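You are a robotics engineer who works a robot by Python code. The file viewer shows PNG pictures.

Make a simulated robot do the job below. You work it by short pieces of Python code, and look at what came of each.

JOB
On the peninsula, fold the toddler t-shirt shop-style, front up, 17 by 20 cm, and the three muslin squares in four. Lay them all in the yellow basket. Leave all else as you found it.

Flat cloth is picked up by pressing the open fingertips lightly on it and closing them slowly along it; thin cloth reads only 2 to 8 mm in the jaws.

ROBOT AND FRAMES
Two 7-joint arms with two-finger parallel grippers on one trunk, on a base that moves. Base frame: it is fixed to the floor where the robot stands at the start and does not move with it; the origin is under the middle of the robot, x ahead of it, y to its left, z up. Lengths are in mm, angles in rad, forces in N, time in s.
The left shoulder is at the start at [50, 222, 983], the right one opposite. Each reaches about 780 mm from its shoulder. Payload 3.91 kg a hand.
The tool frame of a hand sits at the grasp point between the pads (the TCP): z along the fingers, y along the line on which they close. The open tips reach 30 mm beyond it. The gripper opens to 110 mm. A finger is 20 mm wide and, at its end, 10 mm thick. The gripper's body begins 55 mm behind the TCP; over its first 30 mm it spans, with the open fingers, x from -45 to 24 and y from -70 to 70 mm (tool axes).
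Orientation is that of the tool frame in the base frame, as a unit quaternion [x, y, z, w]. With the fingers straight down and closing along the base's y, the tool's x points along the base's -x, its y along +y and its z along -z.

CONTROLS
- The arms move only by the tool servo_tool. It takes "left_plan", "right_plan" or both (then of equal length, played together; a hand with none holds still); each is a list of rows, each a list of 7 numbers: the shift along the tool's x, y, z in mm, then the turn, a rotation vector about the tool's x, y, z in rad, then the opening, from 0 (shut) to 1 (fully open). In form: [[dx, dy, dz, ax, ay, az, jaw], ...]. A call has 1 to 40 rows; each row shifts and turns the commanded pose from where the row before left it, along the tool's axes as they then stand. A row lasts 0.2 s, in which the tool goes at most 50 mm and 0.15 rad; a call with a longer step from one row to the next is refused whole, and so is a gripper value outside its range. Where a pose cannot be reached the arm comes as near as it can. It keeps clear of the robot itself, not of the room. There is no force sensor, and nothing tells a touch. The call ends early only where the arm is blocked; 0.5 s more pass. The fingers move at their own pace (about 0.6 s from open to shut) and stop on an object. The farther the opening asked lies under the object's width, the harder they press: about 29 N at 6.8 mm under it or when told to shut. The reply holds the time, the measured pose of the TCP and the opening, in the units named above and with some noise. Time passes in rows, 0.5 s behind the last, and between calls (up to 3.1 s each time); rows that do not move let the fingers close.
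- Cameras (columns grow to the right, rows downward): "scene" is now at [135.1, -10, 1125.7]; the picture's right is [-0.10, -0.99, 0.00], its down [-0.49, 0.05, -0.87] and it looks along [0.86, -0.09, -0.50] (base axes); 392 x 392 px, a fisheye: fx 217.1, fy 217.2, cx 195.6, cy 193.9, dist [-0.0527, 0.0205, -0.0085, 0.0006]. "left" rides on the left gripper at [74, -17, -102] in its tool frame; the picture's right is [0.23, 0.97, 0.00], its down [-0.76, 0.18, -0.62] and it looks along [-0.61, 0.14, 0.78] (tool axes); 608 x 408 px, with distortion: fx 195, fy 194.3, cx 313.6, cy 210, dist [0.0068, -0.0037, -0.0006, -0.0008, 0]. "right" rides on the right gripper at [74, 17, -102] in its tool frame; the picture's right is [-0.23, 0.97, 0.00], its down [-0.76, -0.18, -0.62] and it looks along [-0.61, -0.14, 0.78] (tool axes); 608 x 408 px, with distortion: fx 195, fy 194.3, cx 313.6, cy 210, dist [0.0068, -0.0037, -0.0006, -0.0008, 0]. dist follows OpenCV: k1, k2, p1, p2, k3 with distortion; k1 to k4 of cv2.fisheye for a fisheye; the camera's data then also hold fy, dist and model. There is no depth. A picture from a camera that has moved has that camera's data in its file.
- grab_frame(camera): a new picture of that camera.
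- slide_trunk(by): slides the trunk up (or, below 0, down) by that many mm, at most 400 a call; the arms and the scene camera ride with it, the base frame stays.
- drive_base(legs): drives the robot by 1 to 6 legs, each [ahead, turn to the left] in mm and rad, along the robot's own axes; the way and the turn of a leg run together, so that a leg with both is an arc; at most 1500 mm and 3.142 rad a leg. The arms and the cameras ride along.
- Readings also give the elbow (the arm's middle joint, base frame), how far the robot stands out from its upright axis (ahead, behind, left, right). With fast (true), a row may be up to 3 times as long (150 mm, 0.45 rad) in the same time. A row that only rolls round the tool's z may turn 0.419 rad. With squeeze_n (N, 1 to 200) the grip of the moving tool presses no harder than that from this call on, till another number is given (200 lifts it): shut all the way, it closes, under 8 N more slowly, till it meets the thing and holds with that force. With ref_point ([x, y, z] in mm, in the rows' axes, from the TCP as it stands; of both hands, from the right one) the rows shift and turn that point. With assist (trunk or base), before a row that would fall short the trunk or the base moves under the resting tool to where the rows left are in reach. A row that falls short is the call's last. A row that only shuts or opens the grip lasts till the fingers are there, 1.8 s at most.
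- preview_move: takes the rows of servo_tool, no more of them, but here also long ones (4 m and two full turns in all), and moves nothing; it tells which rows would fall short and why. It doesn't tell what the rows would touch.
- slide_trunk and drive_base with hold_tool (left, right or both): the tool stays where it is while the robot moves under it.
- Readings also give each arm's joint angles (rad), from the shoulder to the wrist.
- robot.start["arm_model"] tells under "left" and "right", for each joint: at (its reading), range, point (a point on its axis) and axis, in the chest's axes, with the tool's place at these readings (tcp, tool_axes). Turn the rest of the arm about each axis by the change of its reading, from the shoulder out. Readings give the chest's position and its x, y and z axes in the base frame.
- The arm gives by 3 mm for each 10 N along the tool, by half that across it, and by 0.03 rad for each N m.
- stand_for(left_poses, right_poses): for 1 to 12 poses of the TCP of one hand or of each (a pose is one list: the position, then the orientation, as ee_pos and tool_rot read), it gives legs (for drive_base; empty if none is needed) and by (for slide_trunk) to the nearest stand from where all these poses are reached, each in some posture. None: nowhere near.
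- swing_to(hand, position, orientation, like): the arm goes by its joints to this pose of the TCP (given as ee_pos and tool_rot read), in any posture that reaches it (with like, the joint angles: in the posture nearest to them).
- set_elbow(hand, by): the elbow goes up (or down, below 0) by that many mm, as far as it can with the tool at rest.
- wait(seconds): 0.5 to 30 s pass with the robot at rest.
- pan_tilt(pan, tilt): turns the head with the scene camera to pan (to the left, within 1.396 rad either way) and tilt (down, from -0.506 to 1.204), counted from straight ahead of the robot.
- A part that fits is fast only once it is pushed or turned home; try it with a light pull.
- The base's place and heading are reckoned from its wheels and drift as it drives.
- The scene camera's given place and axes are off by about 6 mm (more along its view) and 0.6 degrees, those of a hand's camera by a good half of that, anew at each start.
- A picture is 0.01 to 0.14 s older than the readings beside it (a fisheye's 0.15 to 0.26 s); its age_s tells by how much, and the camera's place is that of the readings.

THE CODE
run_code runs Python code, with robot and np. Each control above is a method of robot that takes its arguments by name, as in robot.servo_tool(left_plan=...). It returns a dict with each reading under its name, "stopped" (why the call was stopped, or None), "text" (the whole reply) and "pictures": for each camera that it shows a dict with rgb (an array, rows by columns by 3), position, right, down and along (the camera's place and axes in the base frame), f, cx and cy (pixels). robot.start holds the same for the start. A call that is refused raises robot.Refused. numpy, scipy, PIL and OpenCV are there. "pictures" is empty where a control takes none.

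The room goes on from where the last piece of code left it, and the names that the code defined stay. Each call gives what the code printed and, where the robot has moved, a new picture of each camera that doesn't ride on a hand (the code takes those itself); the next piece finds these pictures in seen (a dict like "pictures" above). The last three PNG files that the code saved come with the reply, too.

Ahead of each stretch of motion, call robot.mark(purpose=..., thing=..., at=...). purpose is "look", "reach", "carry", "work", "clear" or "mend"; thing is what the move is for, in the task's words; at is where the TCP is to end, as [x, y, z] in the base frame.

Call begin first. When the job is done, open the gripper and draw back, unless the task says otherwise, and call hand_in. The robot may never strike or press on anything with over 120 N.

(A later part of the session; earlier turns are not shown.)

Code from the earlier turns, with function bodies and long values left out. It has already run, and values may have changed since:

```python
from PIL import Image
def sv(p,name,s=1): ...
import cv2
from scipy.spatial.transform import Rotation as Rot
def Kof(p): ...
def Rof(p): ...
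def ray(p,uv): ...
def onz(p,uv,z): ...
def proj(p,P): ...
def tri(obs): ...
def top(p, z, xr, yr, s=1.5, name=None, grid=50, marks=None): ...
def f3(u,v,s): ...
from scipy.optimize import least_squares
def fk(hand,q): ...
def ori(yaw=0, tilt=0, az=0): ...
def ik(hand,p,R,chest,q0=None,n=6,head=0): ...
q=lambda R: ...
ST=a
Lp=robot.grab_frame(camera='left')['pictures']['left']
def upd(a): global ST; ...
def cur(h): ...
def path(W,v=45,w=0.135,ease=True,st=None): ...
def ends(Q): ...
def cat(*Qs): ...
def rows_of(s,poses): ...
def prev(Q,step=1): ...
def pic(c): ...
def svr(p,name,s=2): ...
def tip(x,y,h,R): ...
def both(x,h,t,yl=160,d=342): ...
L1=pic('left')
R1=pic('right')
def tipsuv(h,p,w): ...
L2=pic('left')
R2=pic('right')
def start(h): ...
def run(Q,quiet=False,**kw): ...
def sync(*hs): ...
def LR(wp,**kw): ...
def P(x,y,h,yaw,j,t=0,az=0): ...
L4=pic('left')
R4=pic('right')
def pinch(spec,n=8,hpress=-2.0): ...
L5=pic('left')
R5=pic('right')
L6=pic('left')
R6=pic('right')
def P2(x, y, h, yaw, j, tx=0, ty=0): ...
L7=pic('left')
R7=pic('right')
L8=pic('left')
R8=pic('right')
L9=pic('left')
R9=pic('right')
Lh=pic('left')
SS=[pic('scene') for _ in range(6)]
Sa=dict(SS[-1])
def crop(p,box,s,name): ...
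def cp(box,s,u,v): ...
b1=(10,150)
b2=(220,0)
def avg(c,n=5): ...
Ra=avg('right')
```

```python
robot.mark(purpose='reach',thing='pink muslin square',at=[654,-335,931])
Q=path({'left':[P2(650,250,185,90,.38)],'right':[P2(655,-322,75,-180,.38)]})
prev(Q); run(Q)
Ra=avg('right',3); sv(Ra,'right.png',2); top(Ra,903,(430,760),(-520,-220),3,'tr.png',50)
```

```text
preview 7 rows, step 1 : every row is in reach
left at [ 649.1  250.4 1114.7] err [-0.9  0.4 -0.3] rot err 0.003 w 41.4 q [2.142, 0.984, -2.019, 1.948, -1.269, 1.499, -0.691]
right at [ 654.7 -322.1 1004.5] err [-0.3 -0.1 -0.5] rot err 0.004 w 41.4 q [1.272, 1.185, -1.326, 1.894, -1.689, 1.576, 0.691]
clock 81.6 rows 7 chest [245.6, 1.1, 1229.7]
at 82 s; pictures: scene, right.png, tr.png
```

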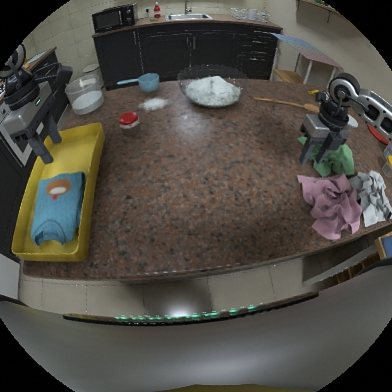

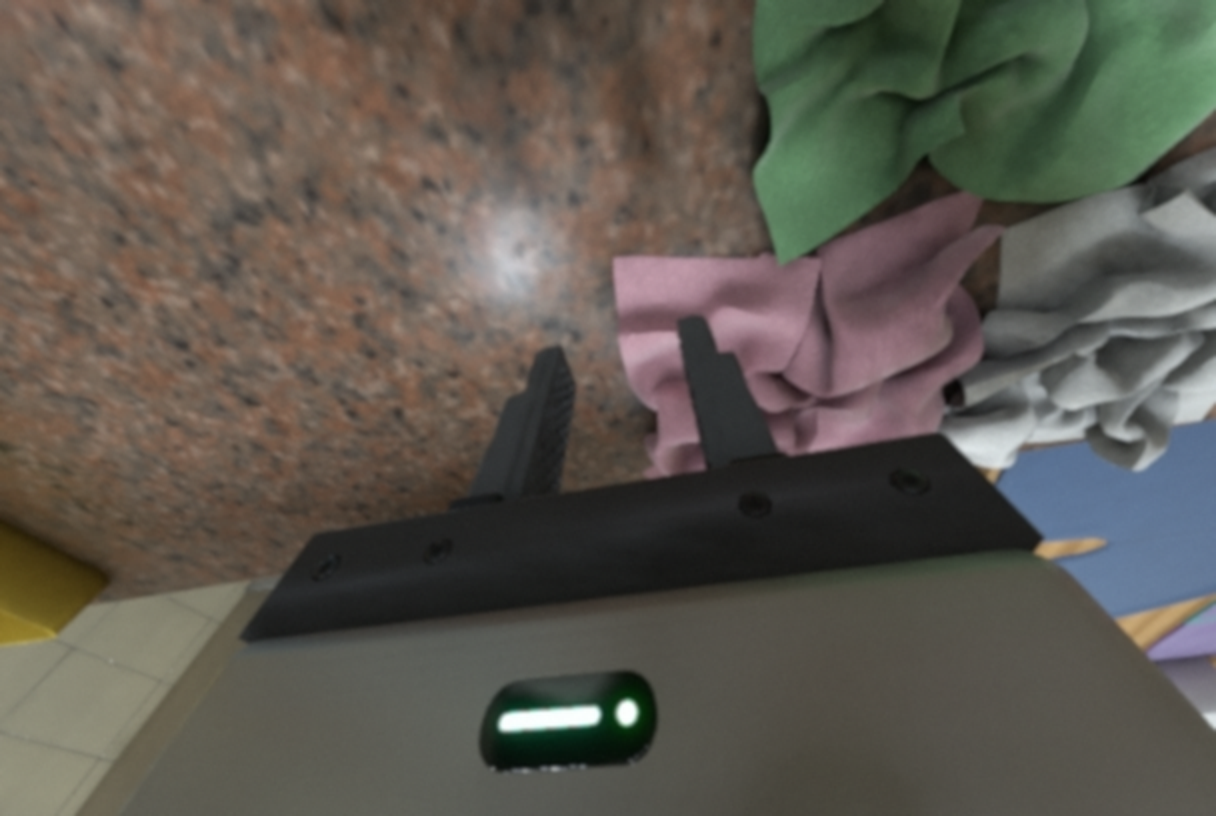

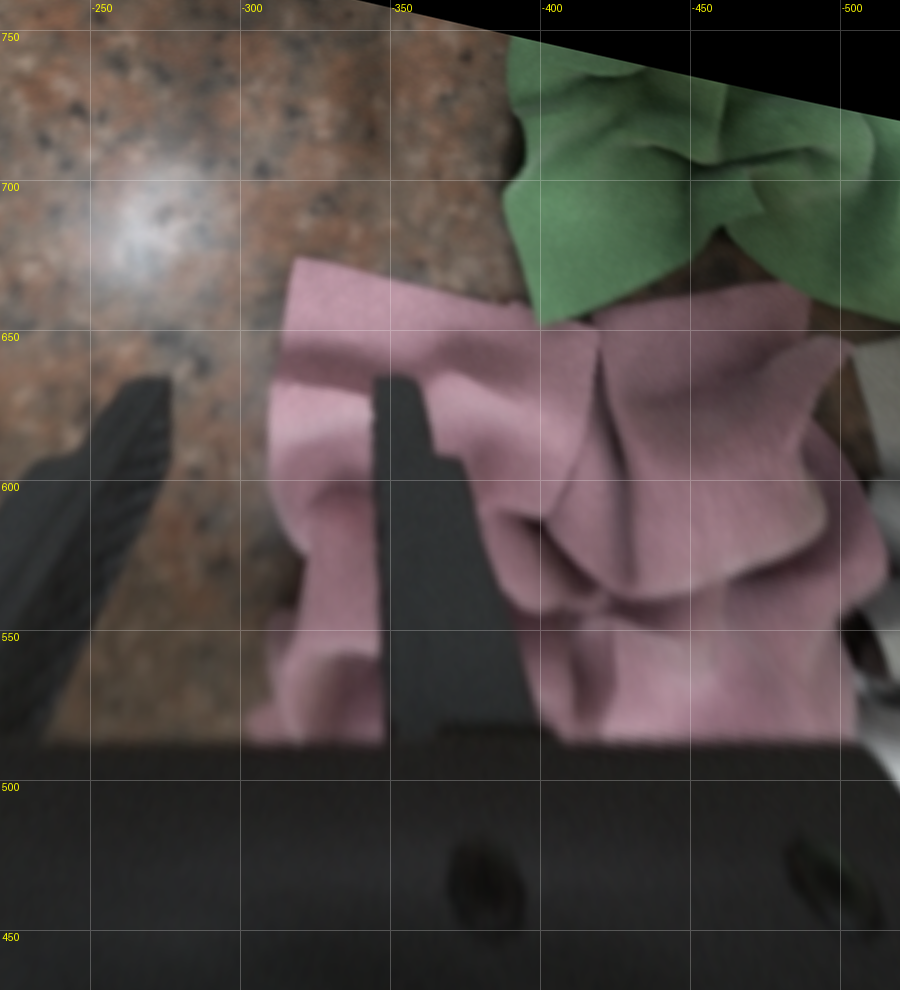

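```python
views=[('scene',Sa),('left',Lp),('left',L1),('right',R1),('left',L2),('right',R2),('left',L4),('right',R4),('left',L6),('right',R6),('left',L7),('right',R7),('left',L8),('right',R8),('left',L9),('right',R9),('right',Ra),('left',L5),('right',R5)]
XR=(460,1000);YR=(-720,220);ZP=901.
def gran(p):
    im=top(p,ZP,XR,YR,1.0).astype(np.float32); b=cv2.GaussianBlur(im,(0,0),4)
    m=((b[...,0]>b[...,1]*1.03)&(b[...,0]<b[...,1]*1.55)&(b[...,1]>b[...,2]*1.0)&(b[...,1]<b[...,2]*1.45)&(b.sum(2)>70)).astype(np.float32)
    g=np.log(im.mean(2)+8); g=cv2.GaussianBlur(g,(0,0),1.5)-cv2.GaussianBlur(g,(0,0),8)
    return g,m
G=[gran(p) for c,p in views]; M=[]; w=24; sr=16
for i in range(len(views)):
  for j in range(i+1,len(views)):
    for v in range(w+sr,G[0][0].shape[0]-w-sr,36):
      for u in range(w+sr,G[0][0].shape[1]-w-sr,36):
        if G[i][1][v-w:v+w,u-w:u+w].mean()<.93 or G[j][1][v-w:v+w,u-w:u+w].mean()<.93: continue
        res=cv2.matchTemplate(G[j][0][v-w-sr:v+w+sr,u-w-sr:u+w+sr],G[i][0][v-w:v+w,u-w:u+w],cv2.TM_CCOEFF_NORMED)
        _,mx,_,(a,b)=cv2.minMaxLoc(res)
        if mx<.62 or not(0<a<2*sr and 0<b<2*sr): continue
        du=a-sr+.5*(res[b,a-1]-res[b,a+1])/(res[b,a-1]-2*mx+res[b,a+1]); dv=b-sr+.5*(res[b-1,a]-res[b+1,a])/(res[b-1,a]-2*mx+res[b+1,a])
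        M.append((i,j,XR[1]-v,YR[1]-u,XR[1]-v-dv,YR[1]-u-du))
M=np.array(M); print(len(M),np.bincount(M[:,:2].astype(int).ravel()), np.sqrt((np.square(M[:,2:4]-M[:,4:6]).sum(1)).mean()))
cams=['scene','left','right']; O=np.array([p['position'] for c,p in views]); RR=np.array([Rof(p) for c,p in views]); ci=np.array([cams.index(c) for c,p in views])
I_,J_=M[:,0].astype(int),M[:,1].astype(int)
def dc(ix,xy): d=np.c_[xy,np.full(len(xy),ZP)]-O[ix]; return np.einsum('nij,ni->nj',RR[ix],d)
dI,dJ=dc(I_,M[:,2:4]),dc(J_,M[:,4:6])
def hit(x,ix,d):
    E=np.array([Rot.from_rotvec(x[6*k+3:6*k+6]).as_matrix() for k in range(3)]); T=x[:18].reshape(3,6)[:,:3]
    o=O[ix]+np.einsum('nij,nj->ni',RR[ix],T[ci[ix]]); dd=np.einsum('nij,njk,nk->ni',RR[ix],E[ci[ix]],d)
    return (o+dd*((x[18]-o[:,2])/dd[:,2])[:,None])[:,:2]
sig=np.r_[[6]*3,[.01]*3,[3.5]*3,[.006]*3,[3.5]*3,[.006]*3,.7]; x0=np.r_[np.zeros(18),901]
def fres(x): return np.r_[(hit(x,I_,dI)-hit(x,J_,dJ)).ravel()/2.0,(x-x0)/sig]
sol=least_squares(fres,x0,loss='soft_l1',x_scale=sig); CAL=sol.x
e=np.linalg.norm(hit(CAL,I_,dI)-hit(CAL,J_,dJ),axis=1); print('median',np.median(e),'90%',np.percentile(e,90)); print(CAL[:18].reshape(3,6).round(4),CAL[18])
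```

```text
921 [431 198  11  87   9  25  21  27  53 177  91   7  88 110 185  47 112  41
 122] 6.715851778887999
median 0.5638660822891931 90% 1.5028071285075062
[[-5.7766e+00  3.2960e-01 -2.2339e+00  4.9000e-03  8.4000e-03  6.5000e-03]
 [ 5.1690e+00  1.8663e+00 -3.8410e+00 -7.0000e-04 -3.0000e-04 -3.6000e-03]
 [ 1.2762e+00  2.6446e+00  1.4966e+00 -3.4000e-03  1.9000e-03  4.8000e-03]] 900.6471163396278
at 82 s; pictures: none, as the robot has not moved
```

```python
def fix(c,p):
    if p.get('fixed'): return p
    k=cams.index(c); R=Rof(p); p=dict(p); p['position']=np.array(p['position'])+R@CAL[6*k:6*k+3]
    R2=R@Rot.from_rotvec(CAL[6*k+3:6*k+6]).as_matrix(); p['right'],p['down'],p['along']=R2.T; p['fixed']=True; return p
def pic(c): return fix(c,robot.grab_frame(camera=c)['pictures'][c])
Ra=fix('right',Ra); Sa=fix('scene',Sa); Lh=fix('left',Lh); Lp=fix('left',Lp)
print(onz(Ra,f3(614,256,2),903), onz(Lp,f3(262,119,2),903))
for nm,a,b in [('cherry',(406,425),(443,560)),('collar front',(365,628),(668,640)),('neck R',(476,857),(905,522)),('neck L',(252,862),(790,795)),('spine R top',(645,197),(215,95)),('spine L',(262,285),(205,780)),('hem R',(608,700),(830,240)),('shoulder R',(560,810),(912,385))]:
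    X,e=tri([(Sa,cp(b1,9,*a)),(Lh,cp(b2,5,*b))]); print(nm,X.round(),np.round(e,1))
top(Sa,903,(430,920),(-720,-270),2.2,'ts.png',50)
```

```text
[[ 670.43534768 -320.44005593  903.        ]] [[ 667.3679353 -316.2293519  903.       ]]
cherry [647. 336. 932.] [0.1 0.1]
collar front [581. 339. 930.] [2.9 2.9]
neck R [521. 297. 911.] [1.4 1.4]
neck L [518. 380. 914.] [1.7 1.7]
spine R top [713. 260. 941.] [0.4 0.4]
spine L [704. 413. 939.] [0.2 0.2]
hem R [567. 251. 916.] [5.4 5.4]
shoulder R [535. 269. 911.] [0.3 0.3]
at 82 s; pictures: ts.png
```

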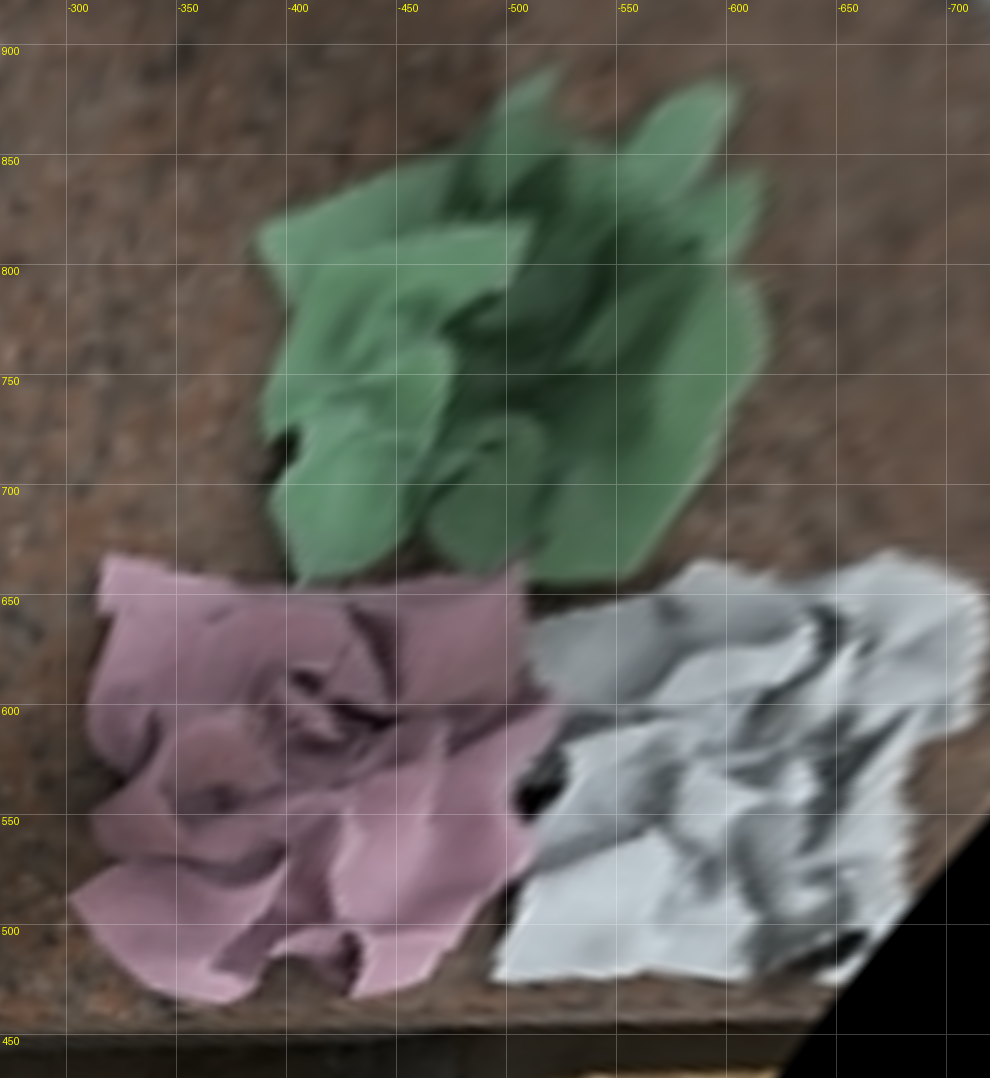

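```python
Qa=path({'right':[P2(654,-326,12,-180,.38),P2(654,-326,-2,-180,.38)]},v=[38,8])
Qb=pinch({'right':(654,-326,654,-338,ori(-180),.38)},n=7)
run(cat(Qa,Qb)); sv(pic('right'),'right.png',2)
```

```text
right at [ 655.4 -336.8  930.9] err [1.4 1.2 2.8] rot err 0.009 w 1.9 q [1.124, 1.178, -1.382, 1.813, -1.796, 1.386, 0.634]
clock 84.3 rows 13 chest [245.1, 1.6, 1229.7]
at 84 s; pictures: scene, right.png
```

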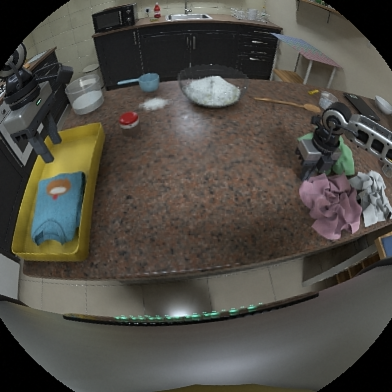

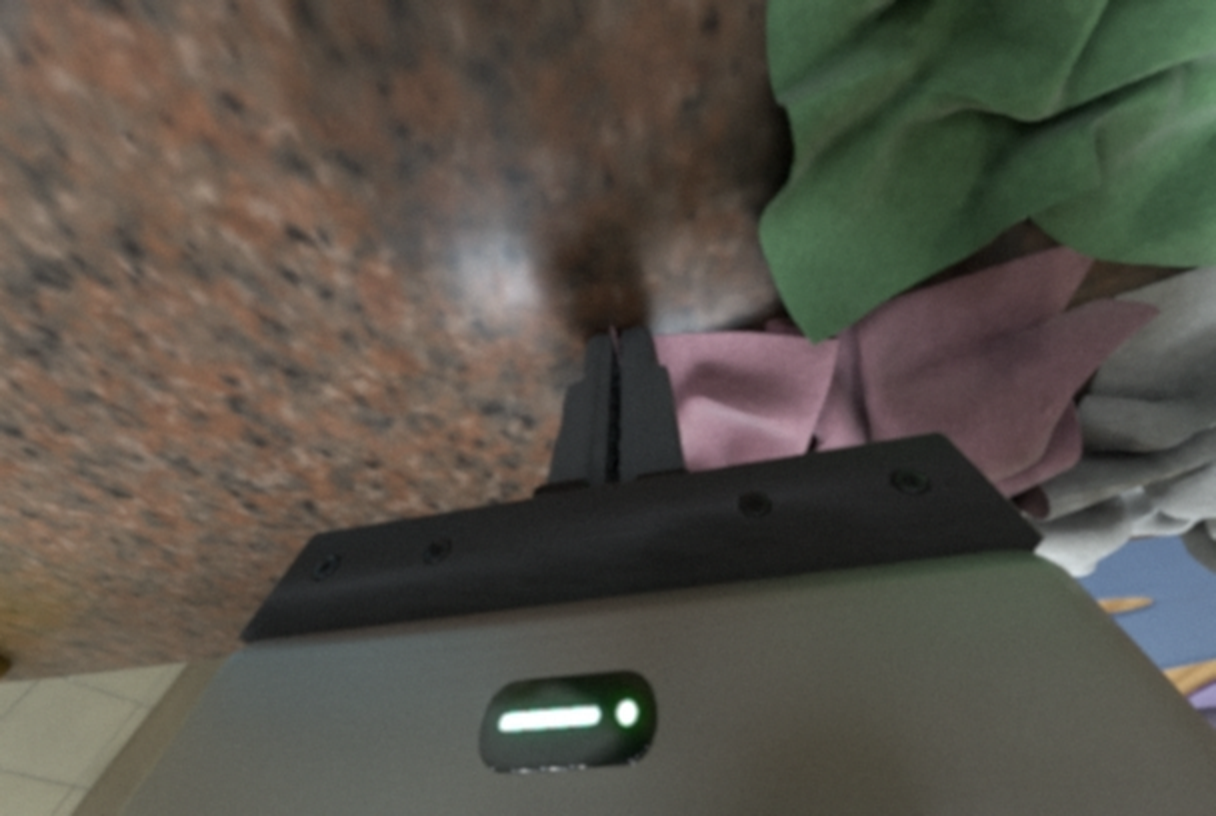

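```python
robot.mark(purpose='carry',thing='pink muslin square',at=[665,70,940])
Q=path({'right':[P2(654,-290,35,-180,0,0,-6),P2(660,-30,35,-180,0,0,-15),P2(665,70,10,-180,0,0,-15)]},v=[28,36,28])
prev(Q); run(Q)
S=avg('scene',3); top(S,903,(430,920),(-560,160),1.8,'ts.png',50); sv(pic('right'),'right.png',2)
```

```text
preview 15 rows, step 1 : every row is in reach
right at [664.8  77.4 938.4] err [-0.2 -0.4 -0.6] rot err 0.006 w 1.9 q [1.337, -0.192, -1.642, 1.115, -1.834, 1.702, 1.325]
clock 87.8 rows 15 chest [245.6, 1.1, 1229.1]
at 88 s; pictures: scene, ts.png, right.png
```

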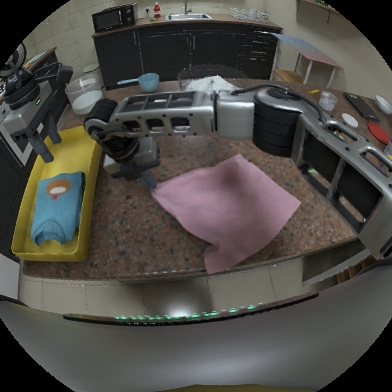

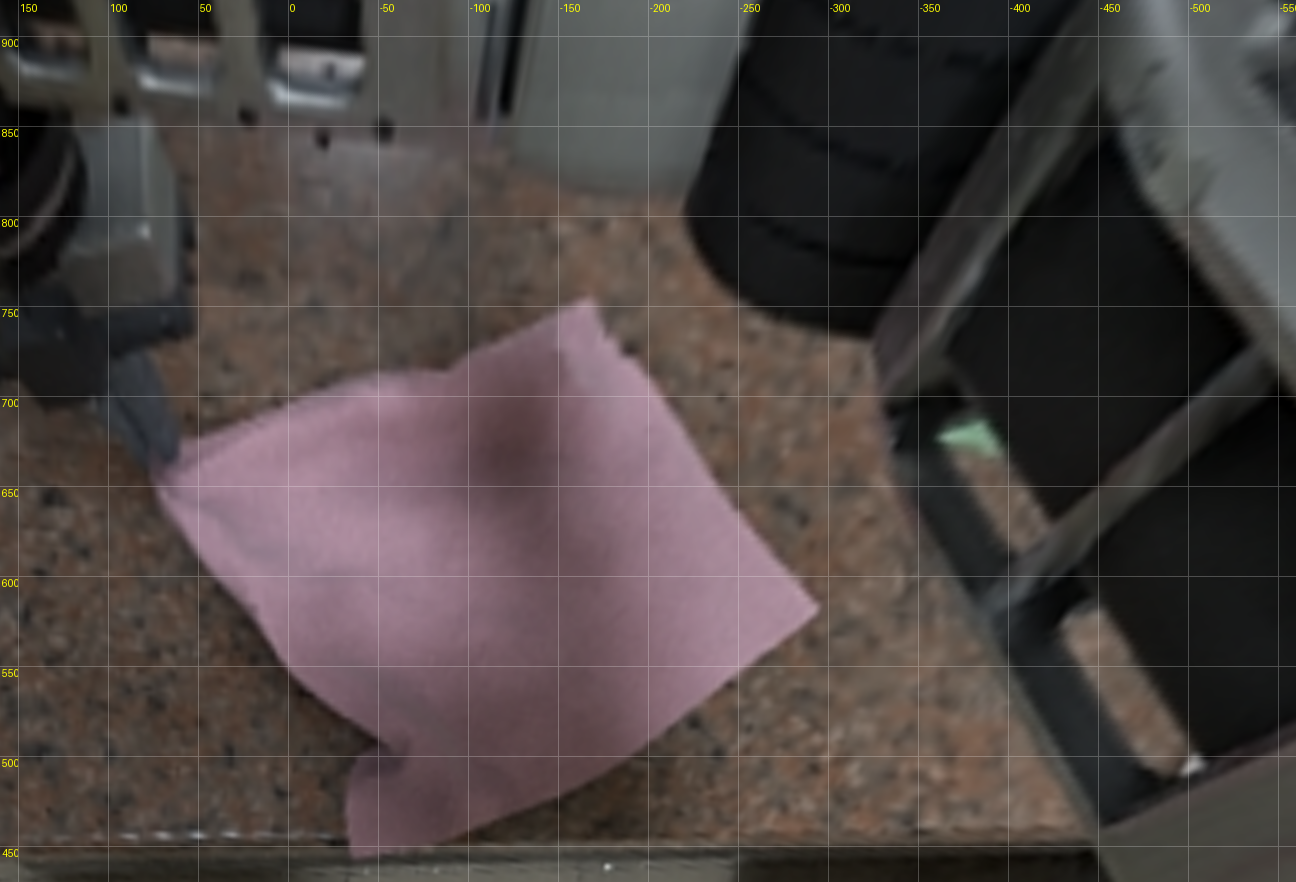

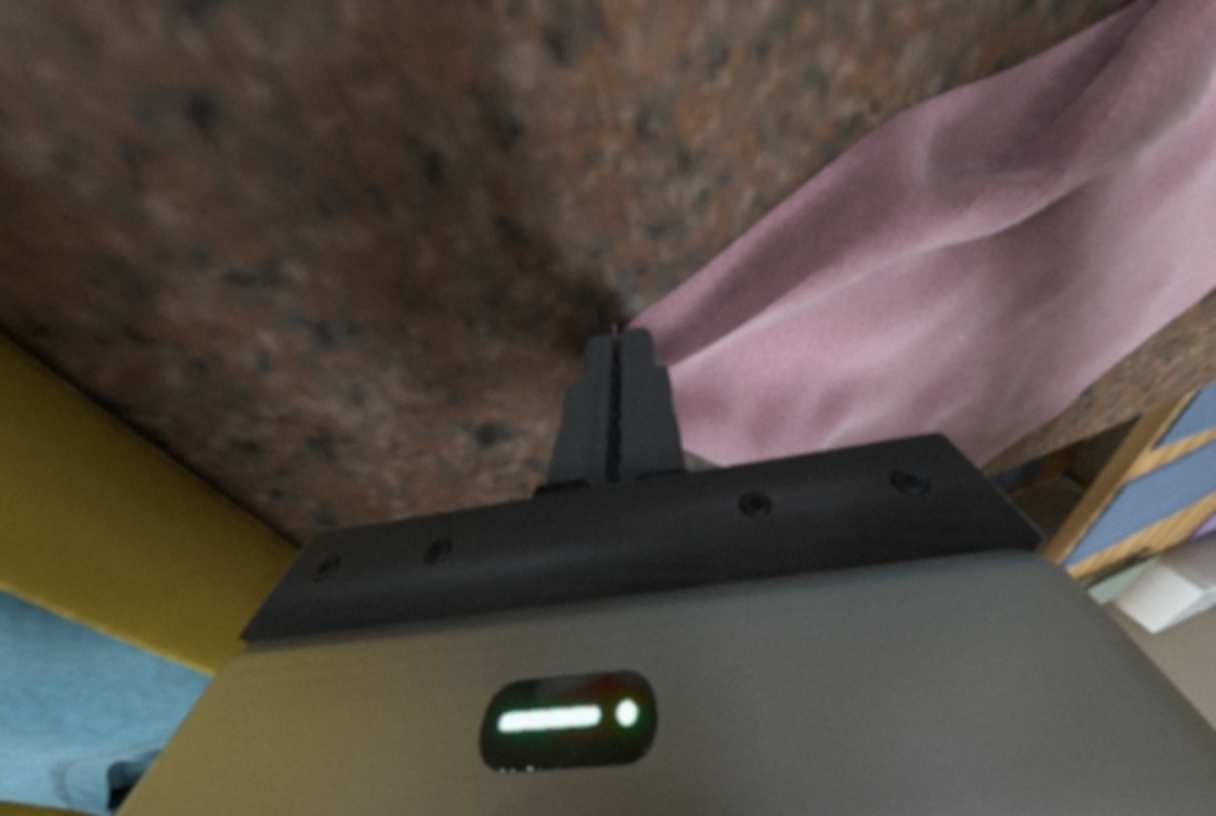

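```python
robot.mark(purpose='reach',thing='pink muslin square',at=[735,-160,931])
Qa=path({'left':[P2(650,250,185,90,.38)],'right':[P2(665,74,13,-180,.3,0,-12)]},v=2,w=.03,ease=False)
Qb=path({'left':[P2(652,250,180,92,.38),P2(654,245,170,95,.38),P2(660,190,130,100,.38),P2(672,82,80,106,.38)],
         'right':[P2(666,92,22,-180,.34,0,-6),P2(672,70,70,-168,.38),P2(705,-70,90,-120,.38),P2(738,-160,80,-66,.38)]},v=[14,30,45,45],st=ends(Qa))
Q=cat(Qa,Qb); prev(Q); run(Q)
S=avg('scene',3); La=pic('left'); Ra=pic('right')
top(S,903,(430,860),(-360,200),2,'ts.png',50); top(La,903,(560,800),(-80,180),3,'tl.png',50); top(Ra,903,(600,840),(-280,-20),3,'tr.png',50)
```

```text
preview 21 rows, step 1 : every row is in reach
left at [ 670.6   82.3 1009.9] err [-1.4  0.3 -0.1] rot err 0.006 w 41.4 q [1.861, 0.431, -2.032, 1.766, -1.358, 1.201, -0.056]
right at [ 738.  -160.8 1009.9] err [ 0.  -0.8 -0.1] rot err 0.002 w 42.2 q [1.452, 0.618, -1.497, 1.545, -1.67, 1.573, -1.07]
clock 92.5 rows 21 chest [245.6, 1.1, 1229.9]
at 92 s; pictures: scene, ts.png, tl.png, tr.png
```

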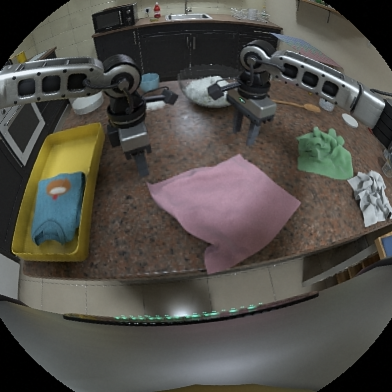

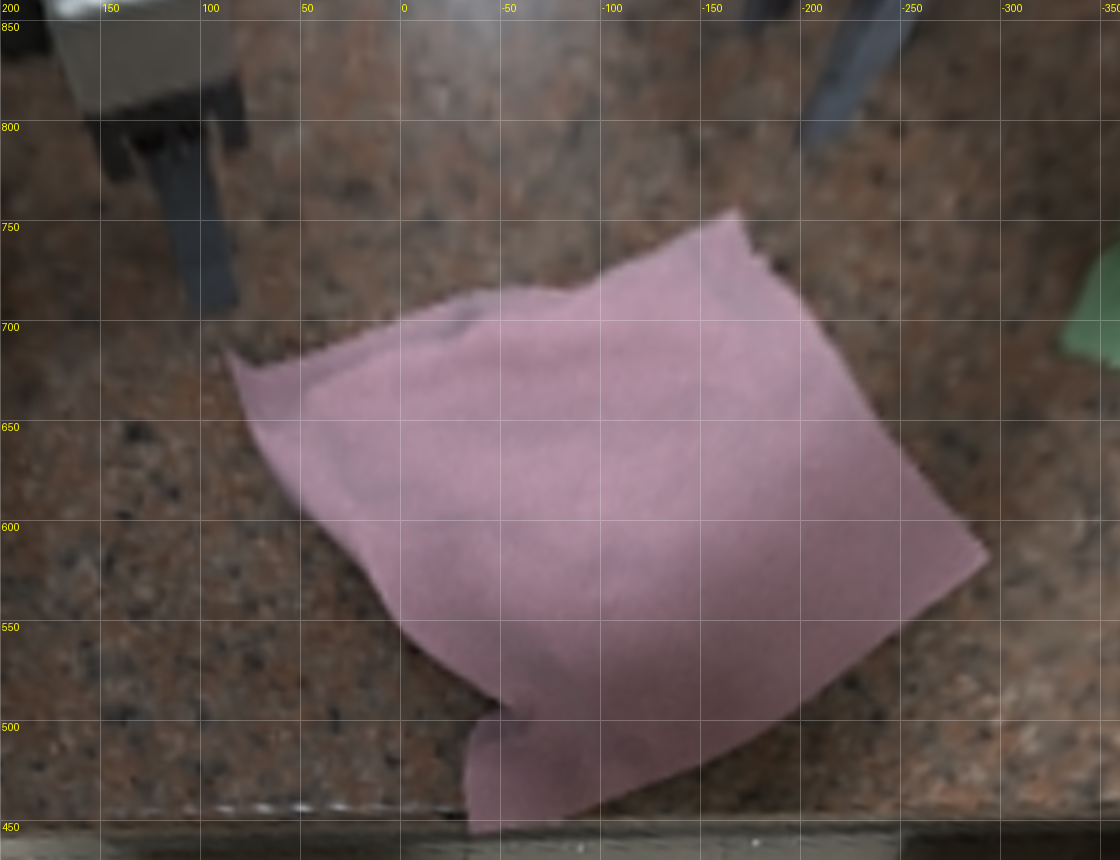

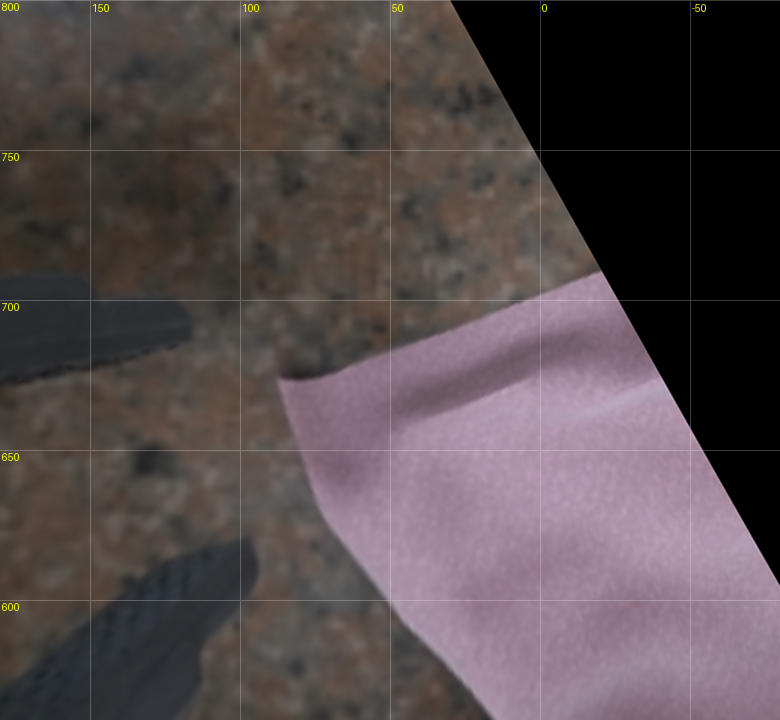

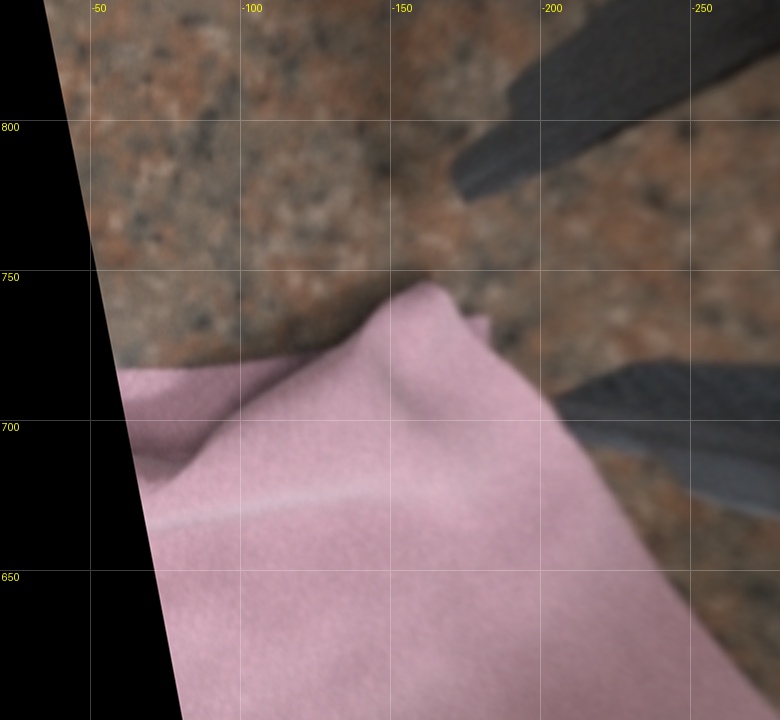

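```python
robot.mark(purpose='reach',thing='pink muslin square',at=[466,-62,931])
Q=path({'left':[P2(668,82,78,62,.38),P2(664,76,70,19,.38)],'right':[P2(610,-125,85,-125,.38),P2(467,-46,70,-180,.38)]})
a=prev(Q)
if 'every row' in a['text']:
    run(Q); La=pic('left'); Ra=pic('right'); top(La,903,(560,760),(-40,160),4,'tl.png',50); top(Ra,903,(400,600),(-150,50),4,'tr.png',50)
```

```text
preview 16 rows, step 1 : every row is in reach
left at [ 662.5   76.6 1000.5] err [-1.5  0.6  0.5] rot err 0.005 w 41.4 q [1.775, 0.45, -1.948, 1.794, -1.447, 1.25, -1.52]
right at [467.  -46.1 998.8] err [ 0.  -0.1 -1.2] rot err 0.006 w 42.2 q [1.276, 0.377, -1.524, 2.4, -1.801, 1.733, 1.995]
clock 96.0 rows 16 chest [245.7, 1.1, 1229.7]
at 96 s; pictures: scene, tl.png, tr.png
```

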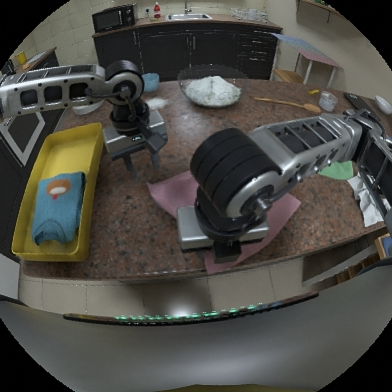

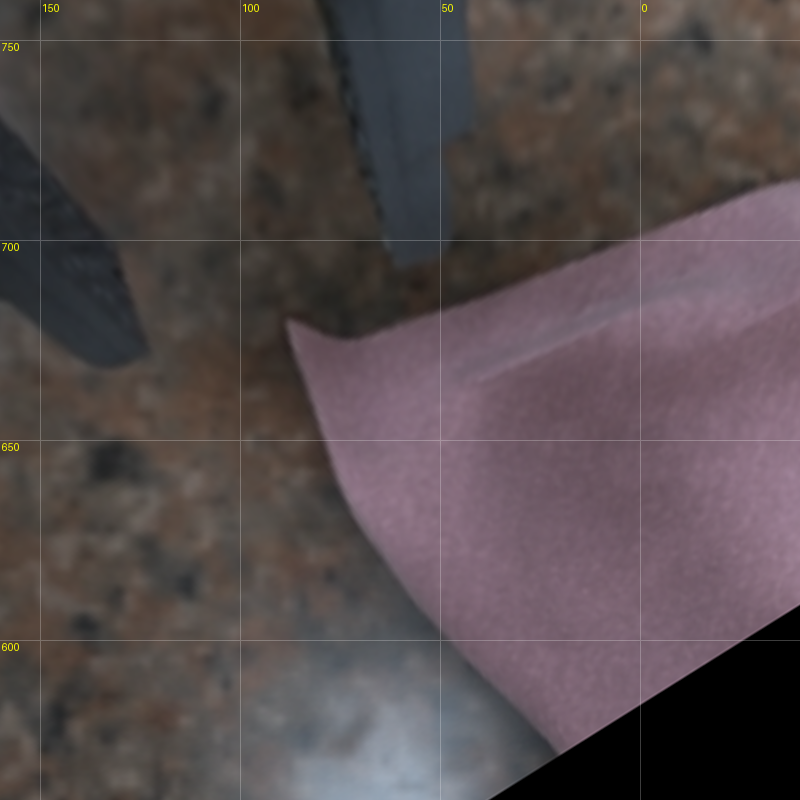

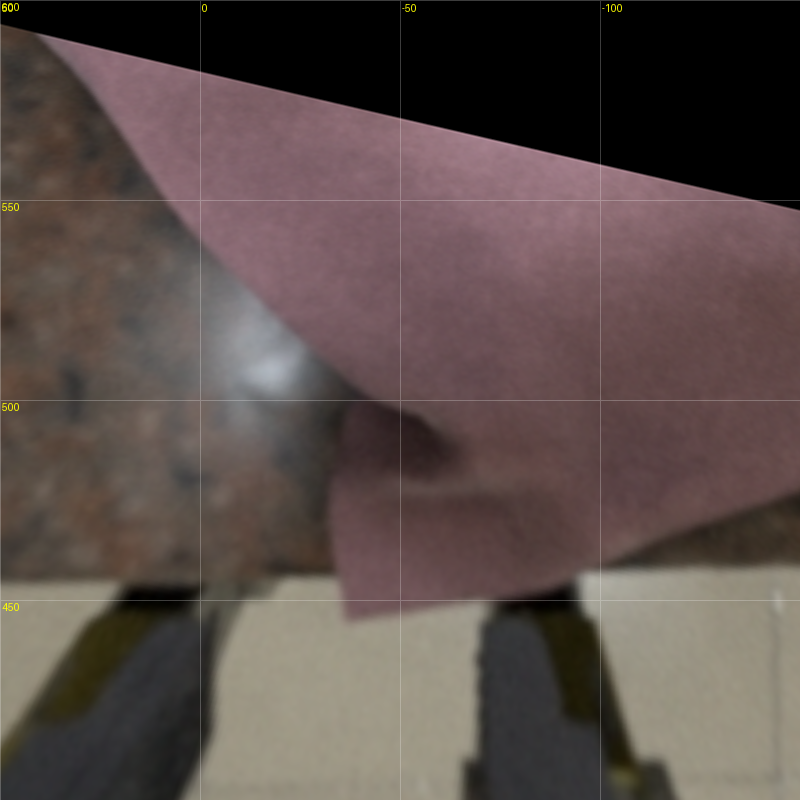

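```python
Qa=path({'left':[P2(663,75,12,19,.38),P2(663,75,-2.5,19,.38)],'right':[P2(464,-43,12,-180,.38),P2(464,-43,-2.5,-180,.38)]},v=[36,8])
Qb=pinch({'left':(663,75,668,61,ori(19),.38),'right':(464,-43,464,-57,ori(-180),.38)},n=7,hpress=-2.5)
run(cat(Qa,Qb))
def edge(cx,cy,ang,d,h,t=0,j=0):
    # both hands on an edge of length d centred at (cx,cy); ang 0 = edge along y; t = lean of tips toward +x (before turning)
    a=np.radians(ang); e=np.array([-np.sin(a),np.cos(a)]); Z=Rot.from_euler('z',ang,degrees=True).as_matrix()
    Rl=Z@ori(90,t,0); Rr=Z@ori(-90,t,0); c=np.array([cx,cy])
    return (tip(*(c+e*d/2),h,Rl),Rl,j),(tip(*(c-e*d/2),h,Rr),Rr,j)
if ST['left_width']>1 and ST['right_width']>1:
    robot.mark(purpose='work',thing='pink muslin square',at=[520,-142,1235])
    w1=(P2(668,58,70,24,0),P2(470,-70,70,-168,0))
    Q=LR([w1,edge(580,-25,-42,246,190),edge(520,-15,0,254,305)],v=34)
    a=prev(Q)
    if 'every row' in a['text']:
        run(Q); S=pic('scene'); sv(S,'scene.png',3); sv(pic('left'),'left.png',2); sv(pic('right'),'right.png',2)
```

```text
left at [666.2  61.8 930.8] err [-1.8  0.8  3.2] rot err 0.007 w 2.2 q [1.639, 0.36, -2.023, 1.693, -1.56, 1.133, -1.492]
right at [464.1 -55.3 931.1] err [0.1 1.7 3.5] rot err 0.012 w 2.2 q [1.15, 0.45, -1.703, 2.363, -2.068, 1.62, 1.918]
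clock 98.9 rows 13 chest [244.6, 1.6, 1230.2]
preview 14 rows, step 1 : every row is in reach
left at [ 517.9  113.  1236.2] err [-2.1  1.   1.2] rot err 0.003 w 2.2 q [2.445, 0.681, -1.731, 2.138, -0.789, 1.564, -0.168]
right at [ 519.2 -141.4 1234.3] err [-0.8  0.6 -0.7] rot err 0.007 w 2.2 q [2.035, 0.773, -1.288, 2.175, -0.93, 1.841, -0.035]
clock 102.2 rows 14 chest [245.7, 1.2, 1228.7]
at 103 s; pictures: scene, scene.png, left.png, right.png
```

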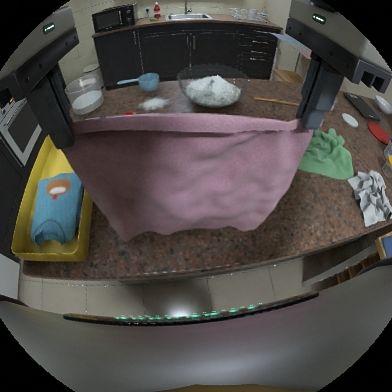

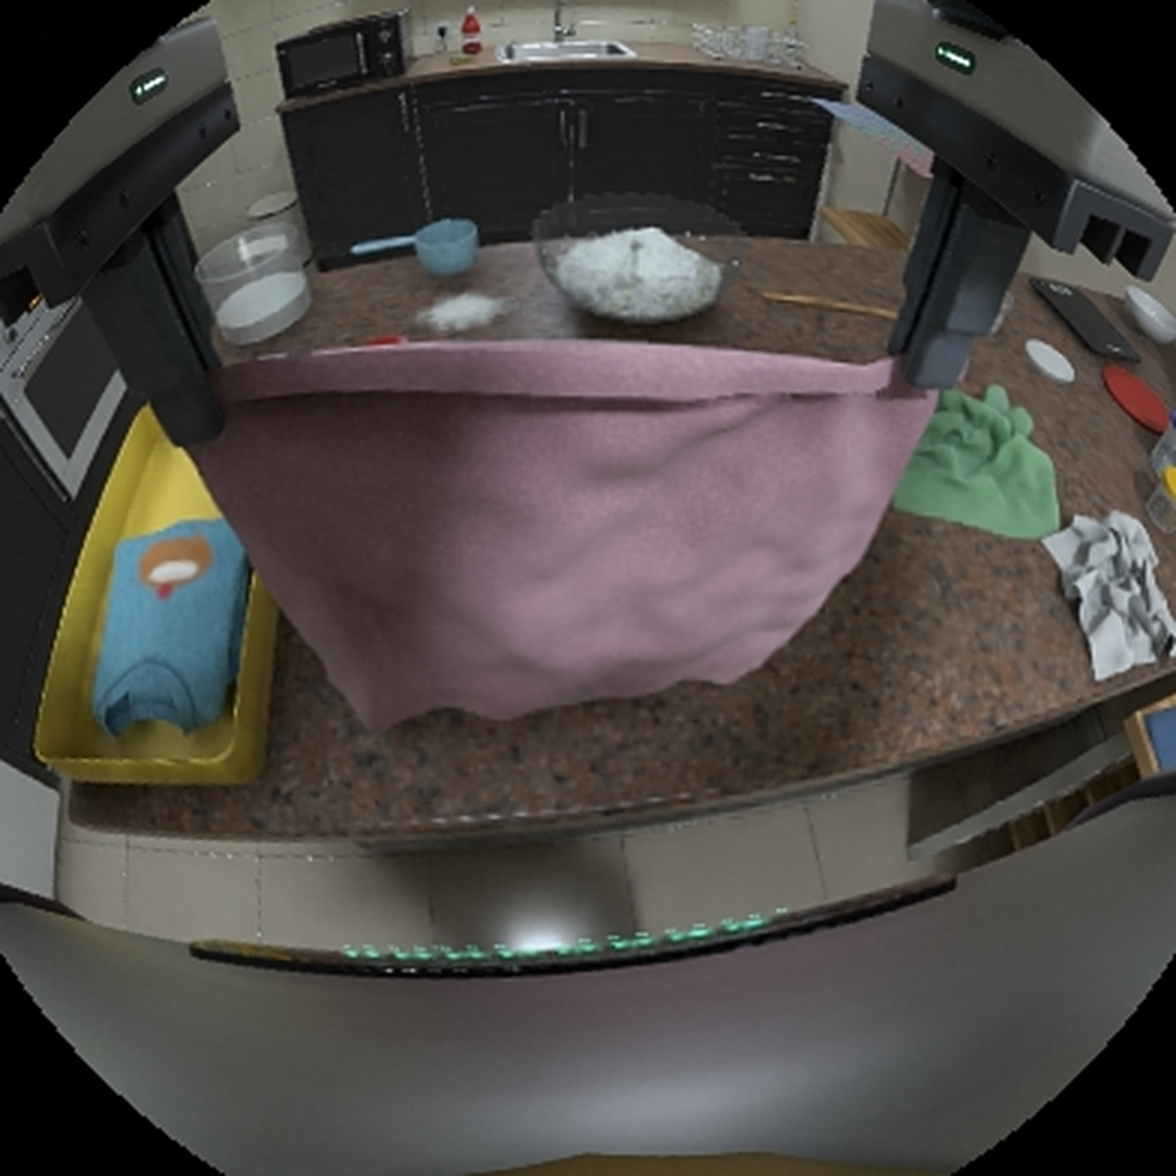

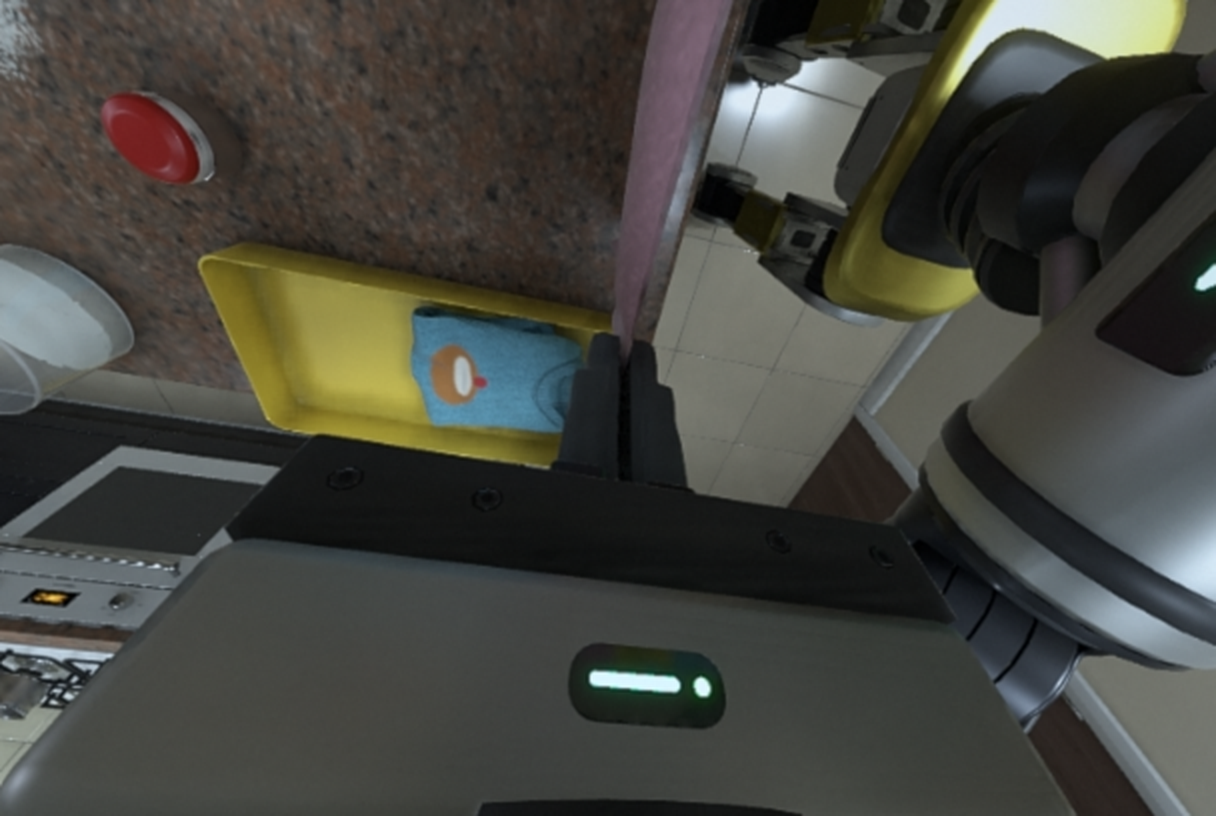

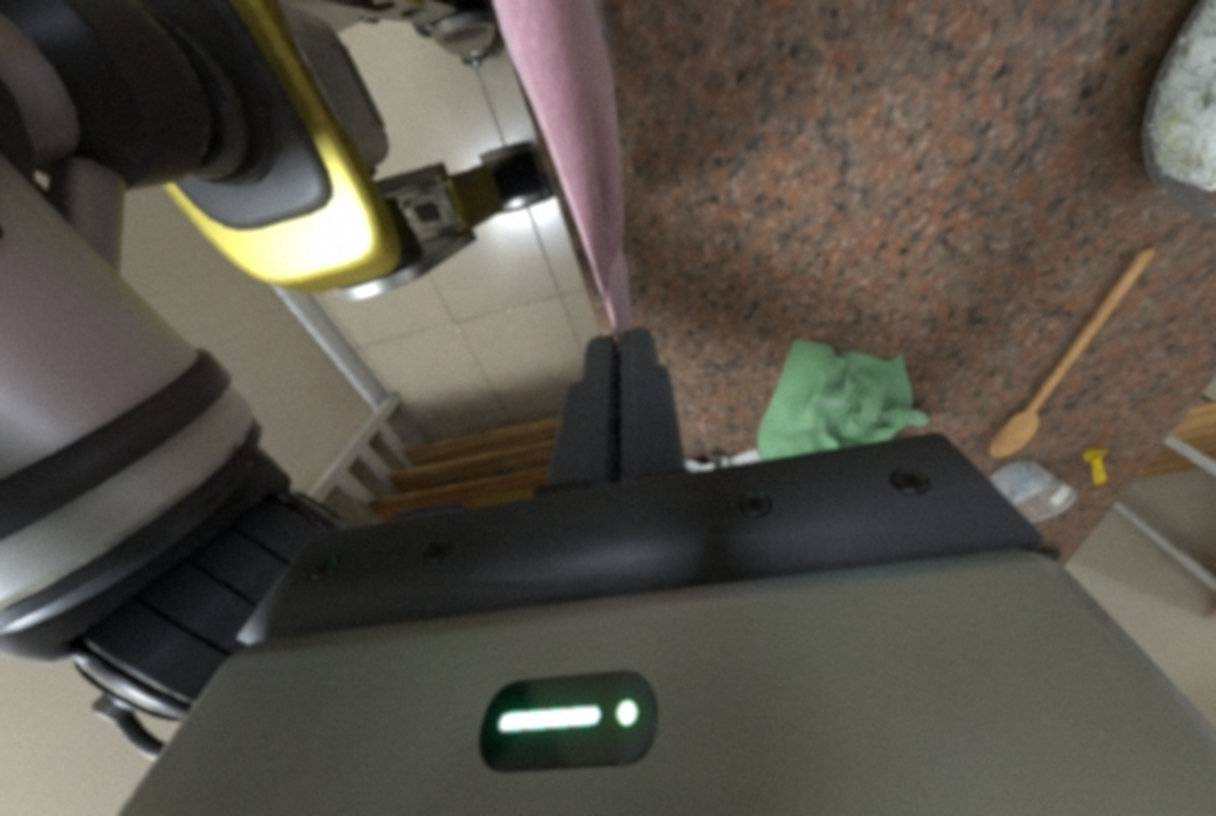

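```python
Q=LR([edge(700,-15,0,257,305),edge(770,-15,0,258,280,5),edge(640,-15,0,258,165,5),edge(505,-15,0,258,80,-5)],v=[40,25,28,26])
a=prev(Q)
if 'every row' in a['text']:
    run(Q); S=avg('scene',3); top(S,902,(430,860),(-300,260),2,'ts.png',50); La=pic('left'); Ra=pic('right'); top(La,902,(480,800),(-40,200),2.5,'tl.png',50); top(Ra,902,(480,800),(-230,10),2.5,'tr.png',50)
```

```text
preview 21 rows, step 1 : every row is in reach
left at [ 506.   114.4 1011.7] err [-1.6  0.4  1.8] rot err 0.009 w 2.2 q [1.986, 0.6, -2.107, 2.391, -1.447, 1.112, 0.086]
right at [ 508.8 -143.4 1009.7] err [ 1.2  0.6 -0.2] rot err 0.009 w 2.2 q [1.677, 0.833, -1.819, 2.423, -1.567, 1.4, -0.003]
clock 108.9 rows 21 chest [245.5, 1.2, 1229.9]
at 109 s; pictures: scene, ts.png, tl.png, tr.png
```

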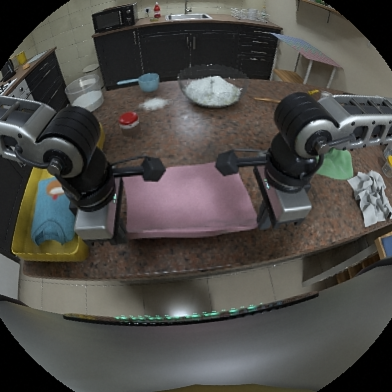

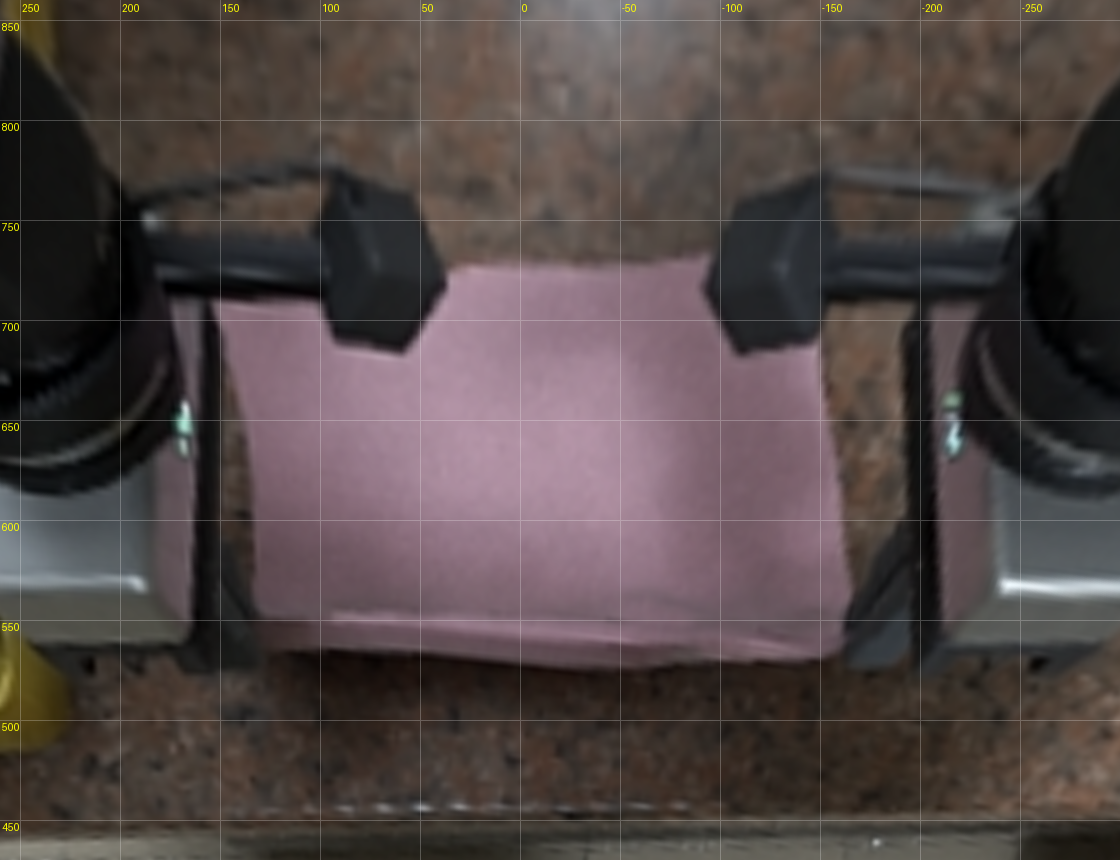

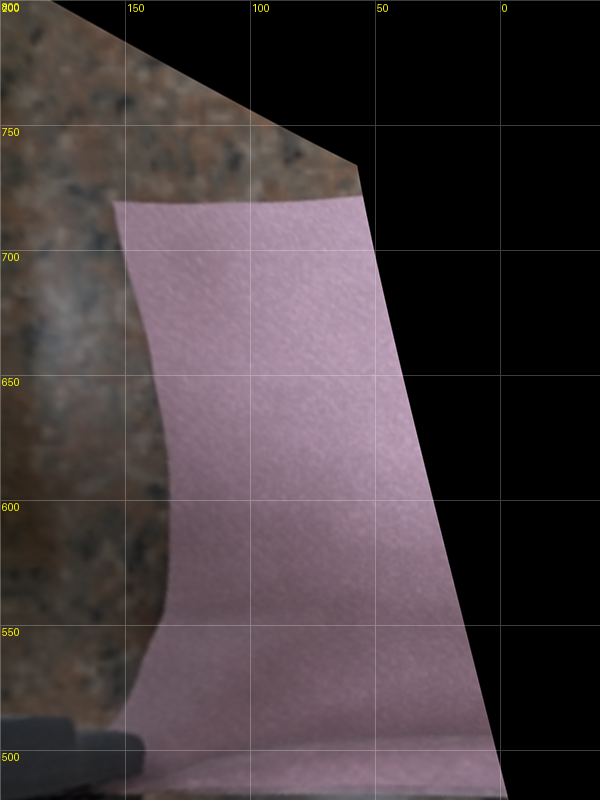

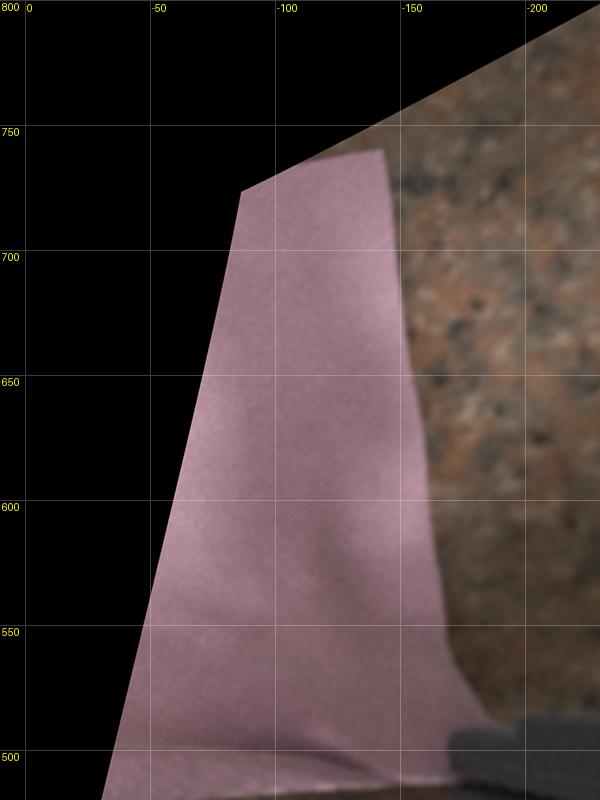

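```python
Q=LR([edge(580,-6,2,258,92,-10),edge(660,5,3.5,258,58,-18),edge(699,8,3.8,258,16,-22)],v=[26,26,18])
a=prev(Q)
if 'every row' in a['text']:
    run(Q); S=avg('scene',3); top(S,904,(500,860),(-230,230),2.4,'ts.png',50); La=pic('left'); Ra=pic('right'); sv(La,'left.png',2); sv(Ra,'right.png',2)
```

```text
preview 12 rows, step 1 : every row is in reach
left at [699.6 136.3 945.1] err [-2.1 -1.2  1.3] rot err 0.009 w 2.2 q [1.623, 0.401, -2.049, 1.276, -1.072, 1.405, -0.768]
right at [ 719.6 -118.8  944.7] err [0.8 1.2 0.9] rot err 0.009 w 2.2 q [1.473, 0.33, -1.794, 1.121, -1.29, 1.585, -0.874]
clock 111.8 rows 12 chest [245.6, 1.1, 1229.8]
at 112 s; pictures: scene, ts.png, left.png, right.png
```

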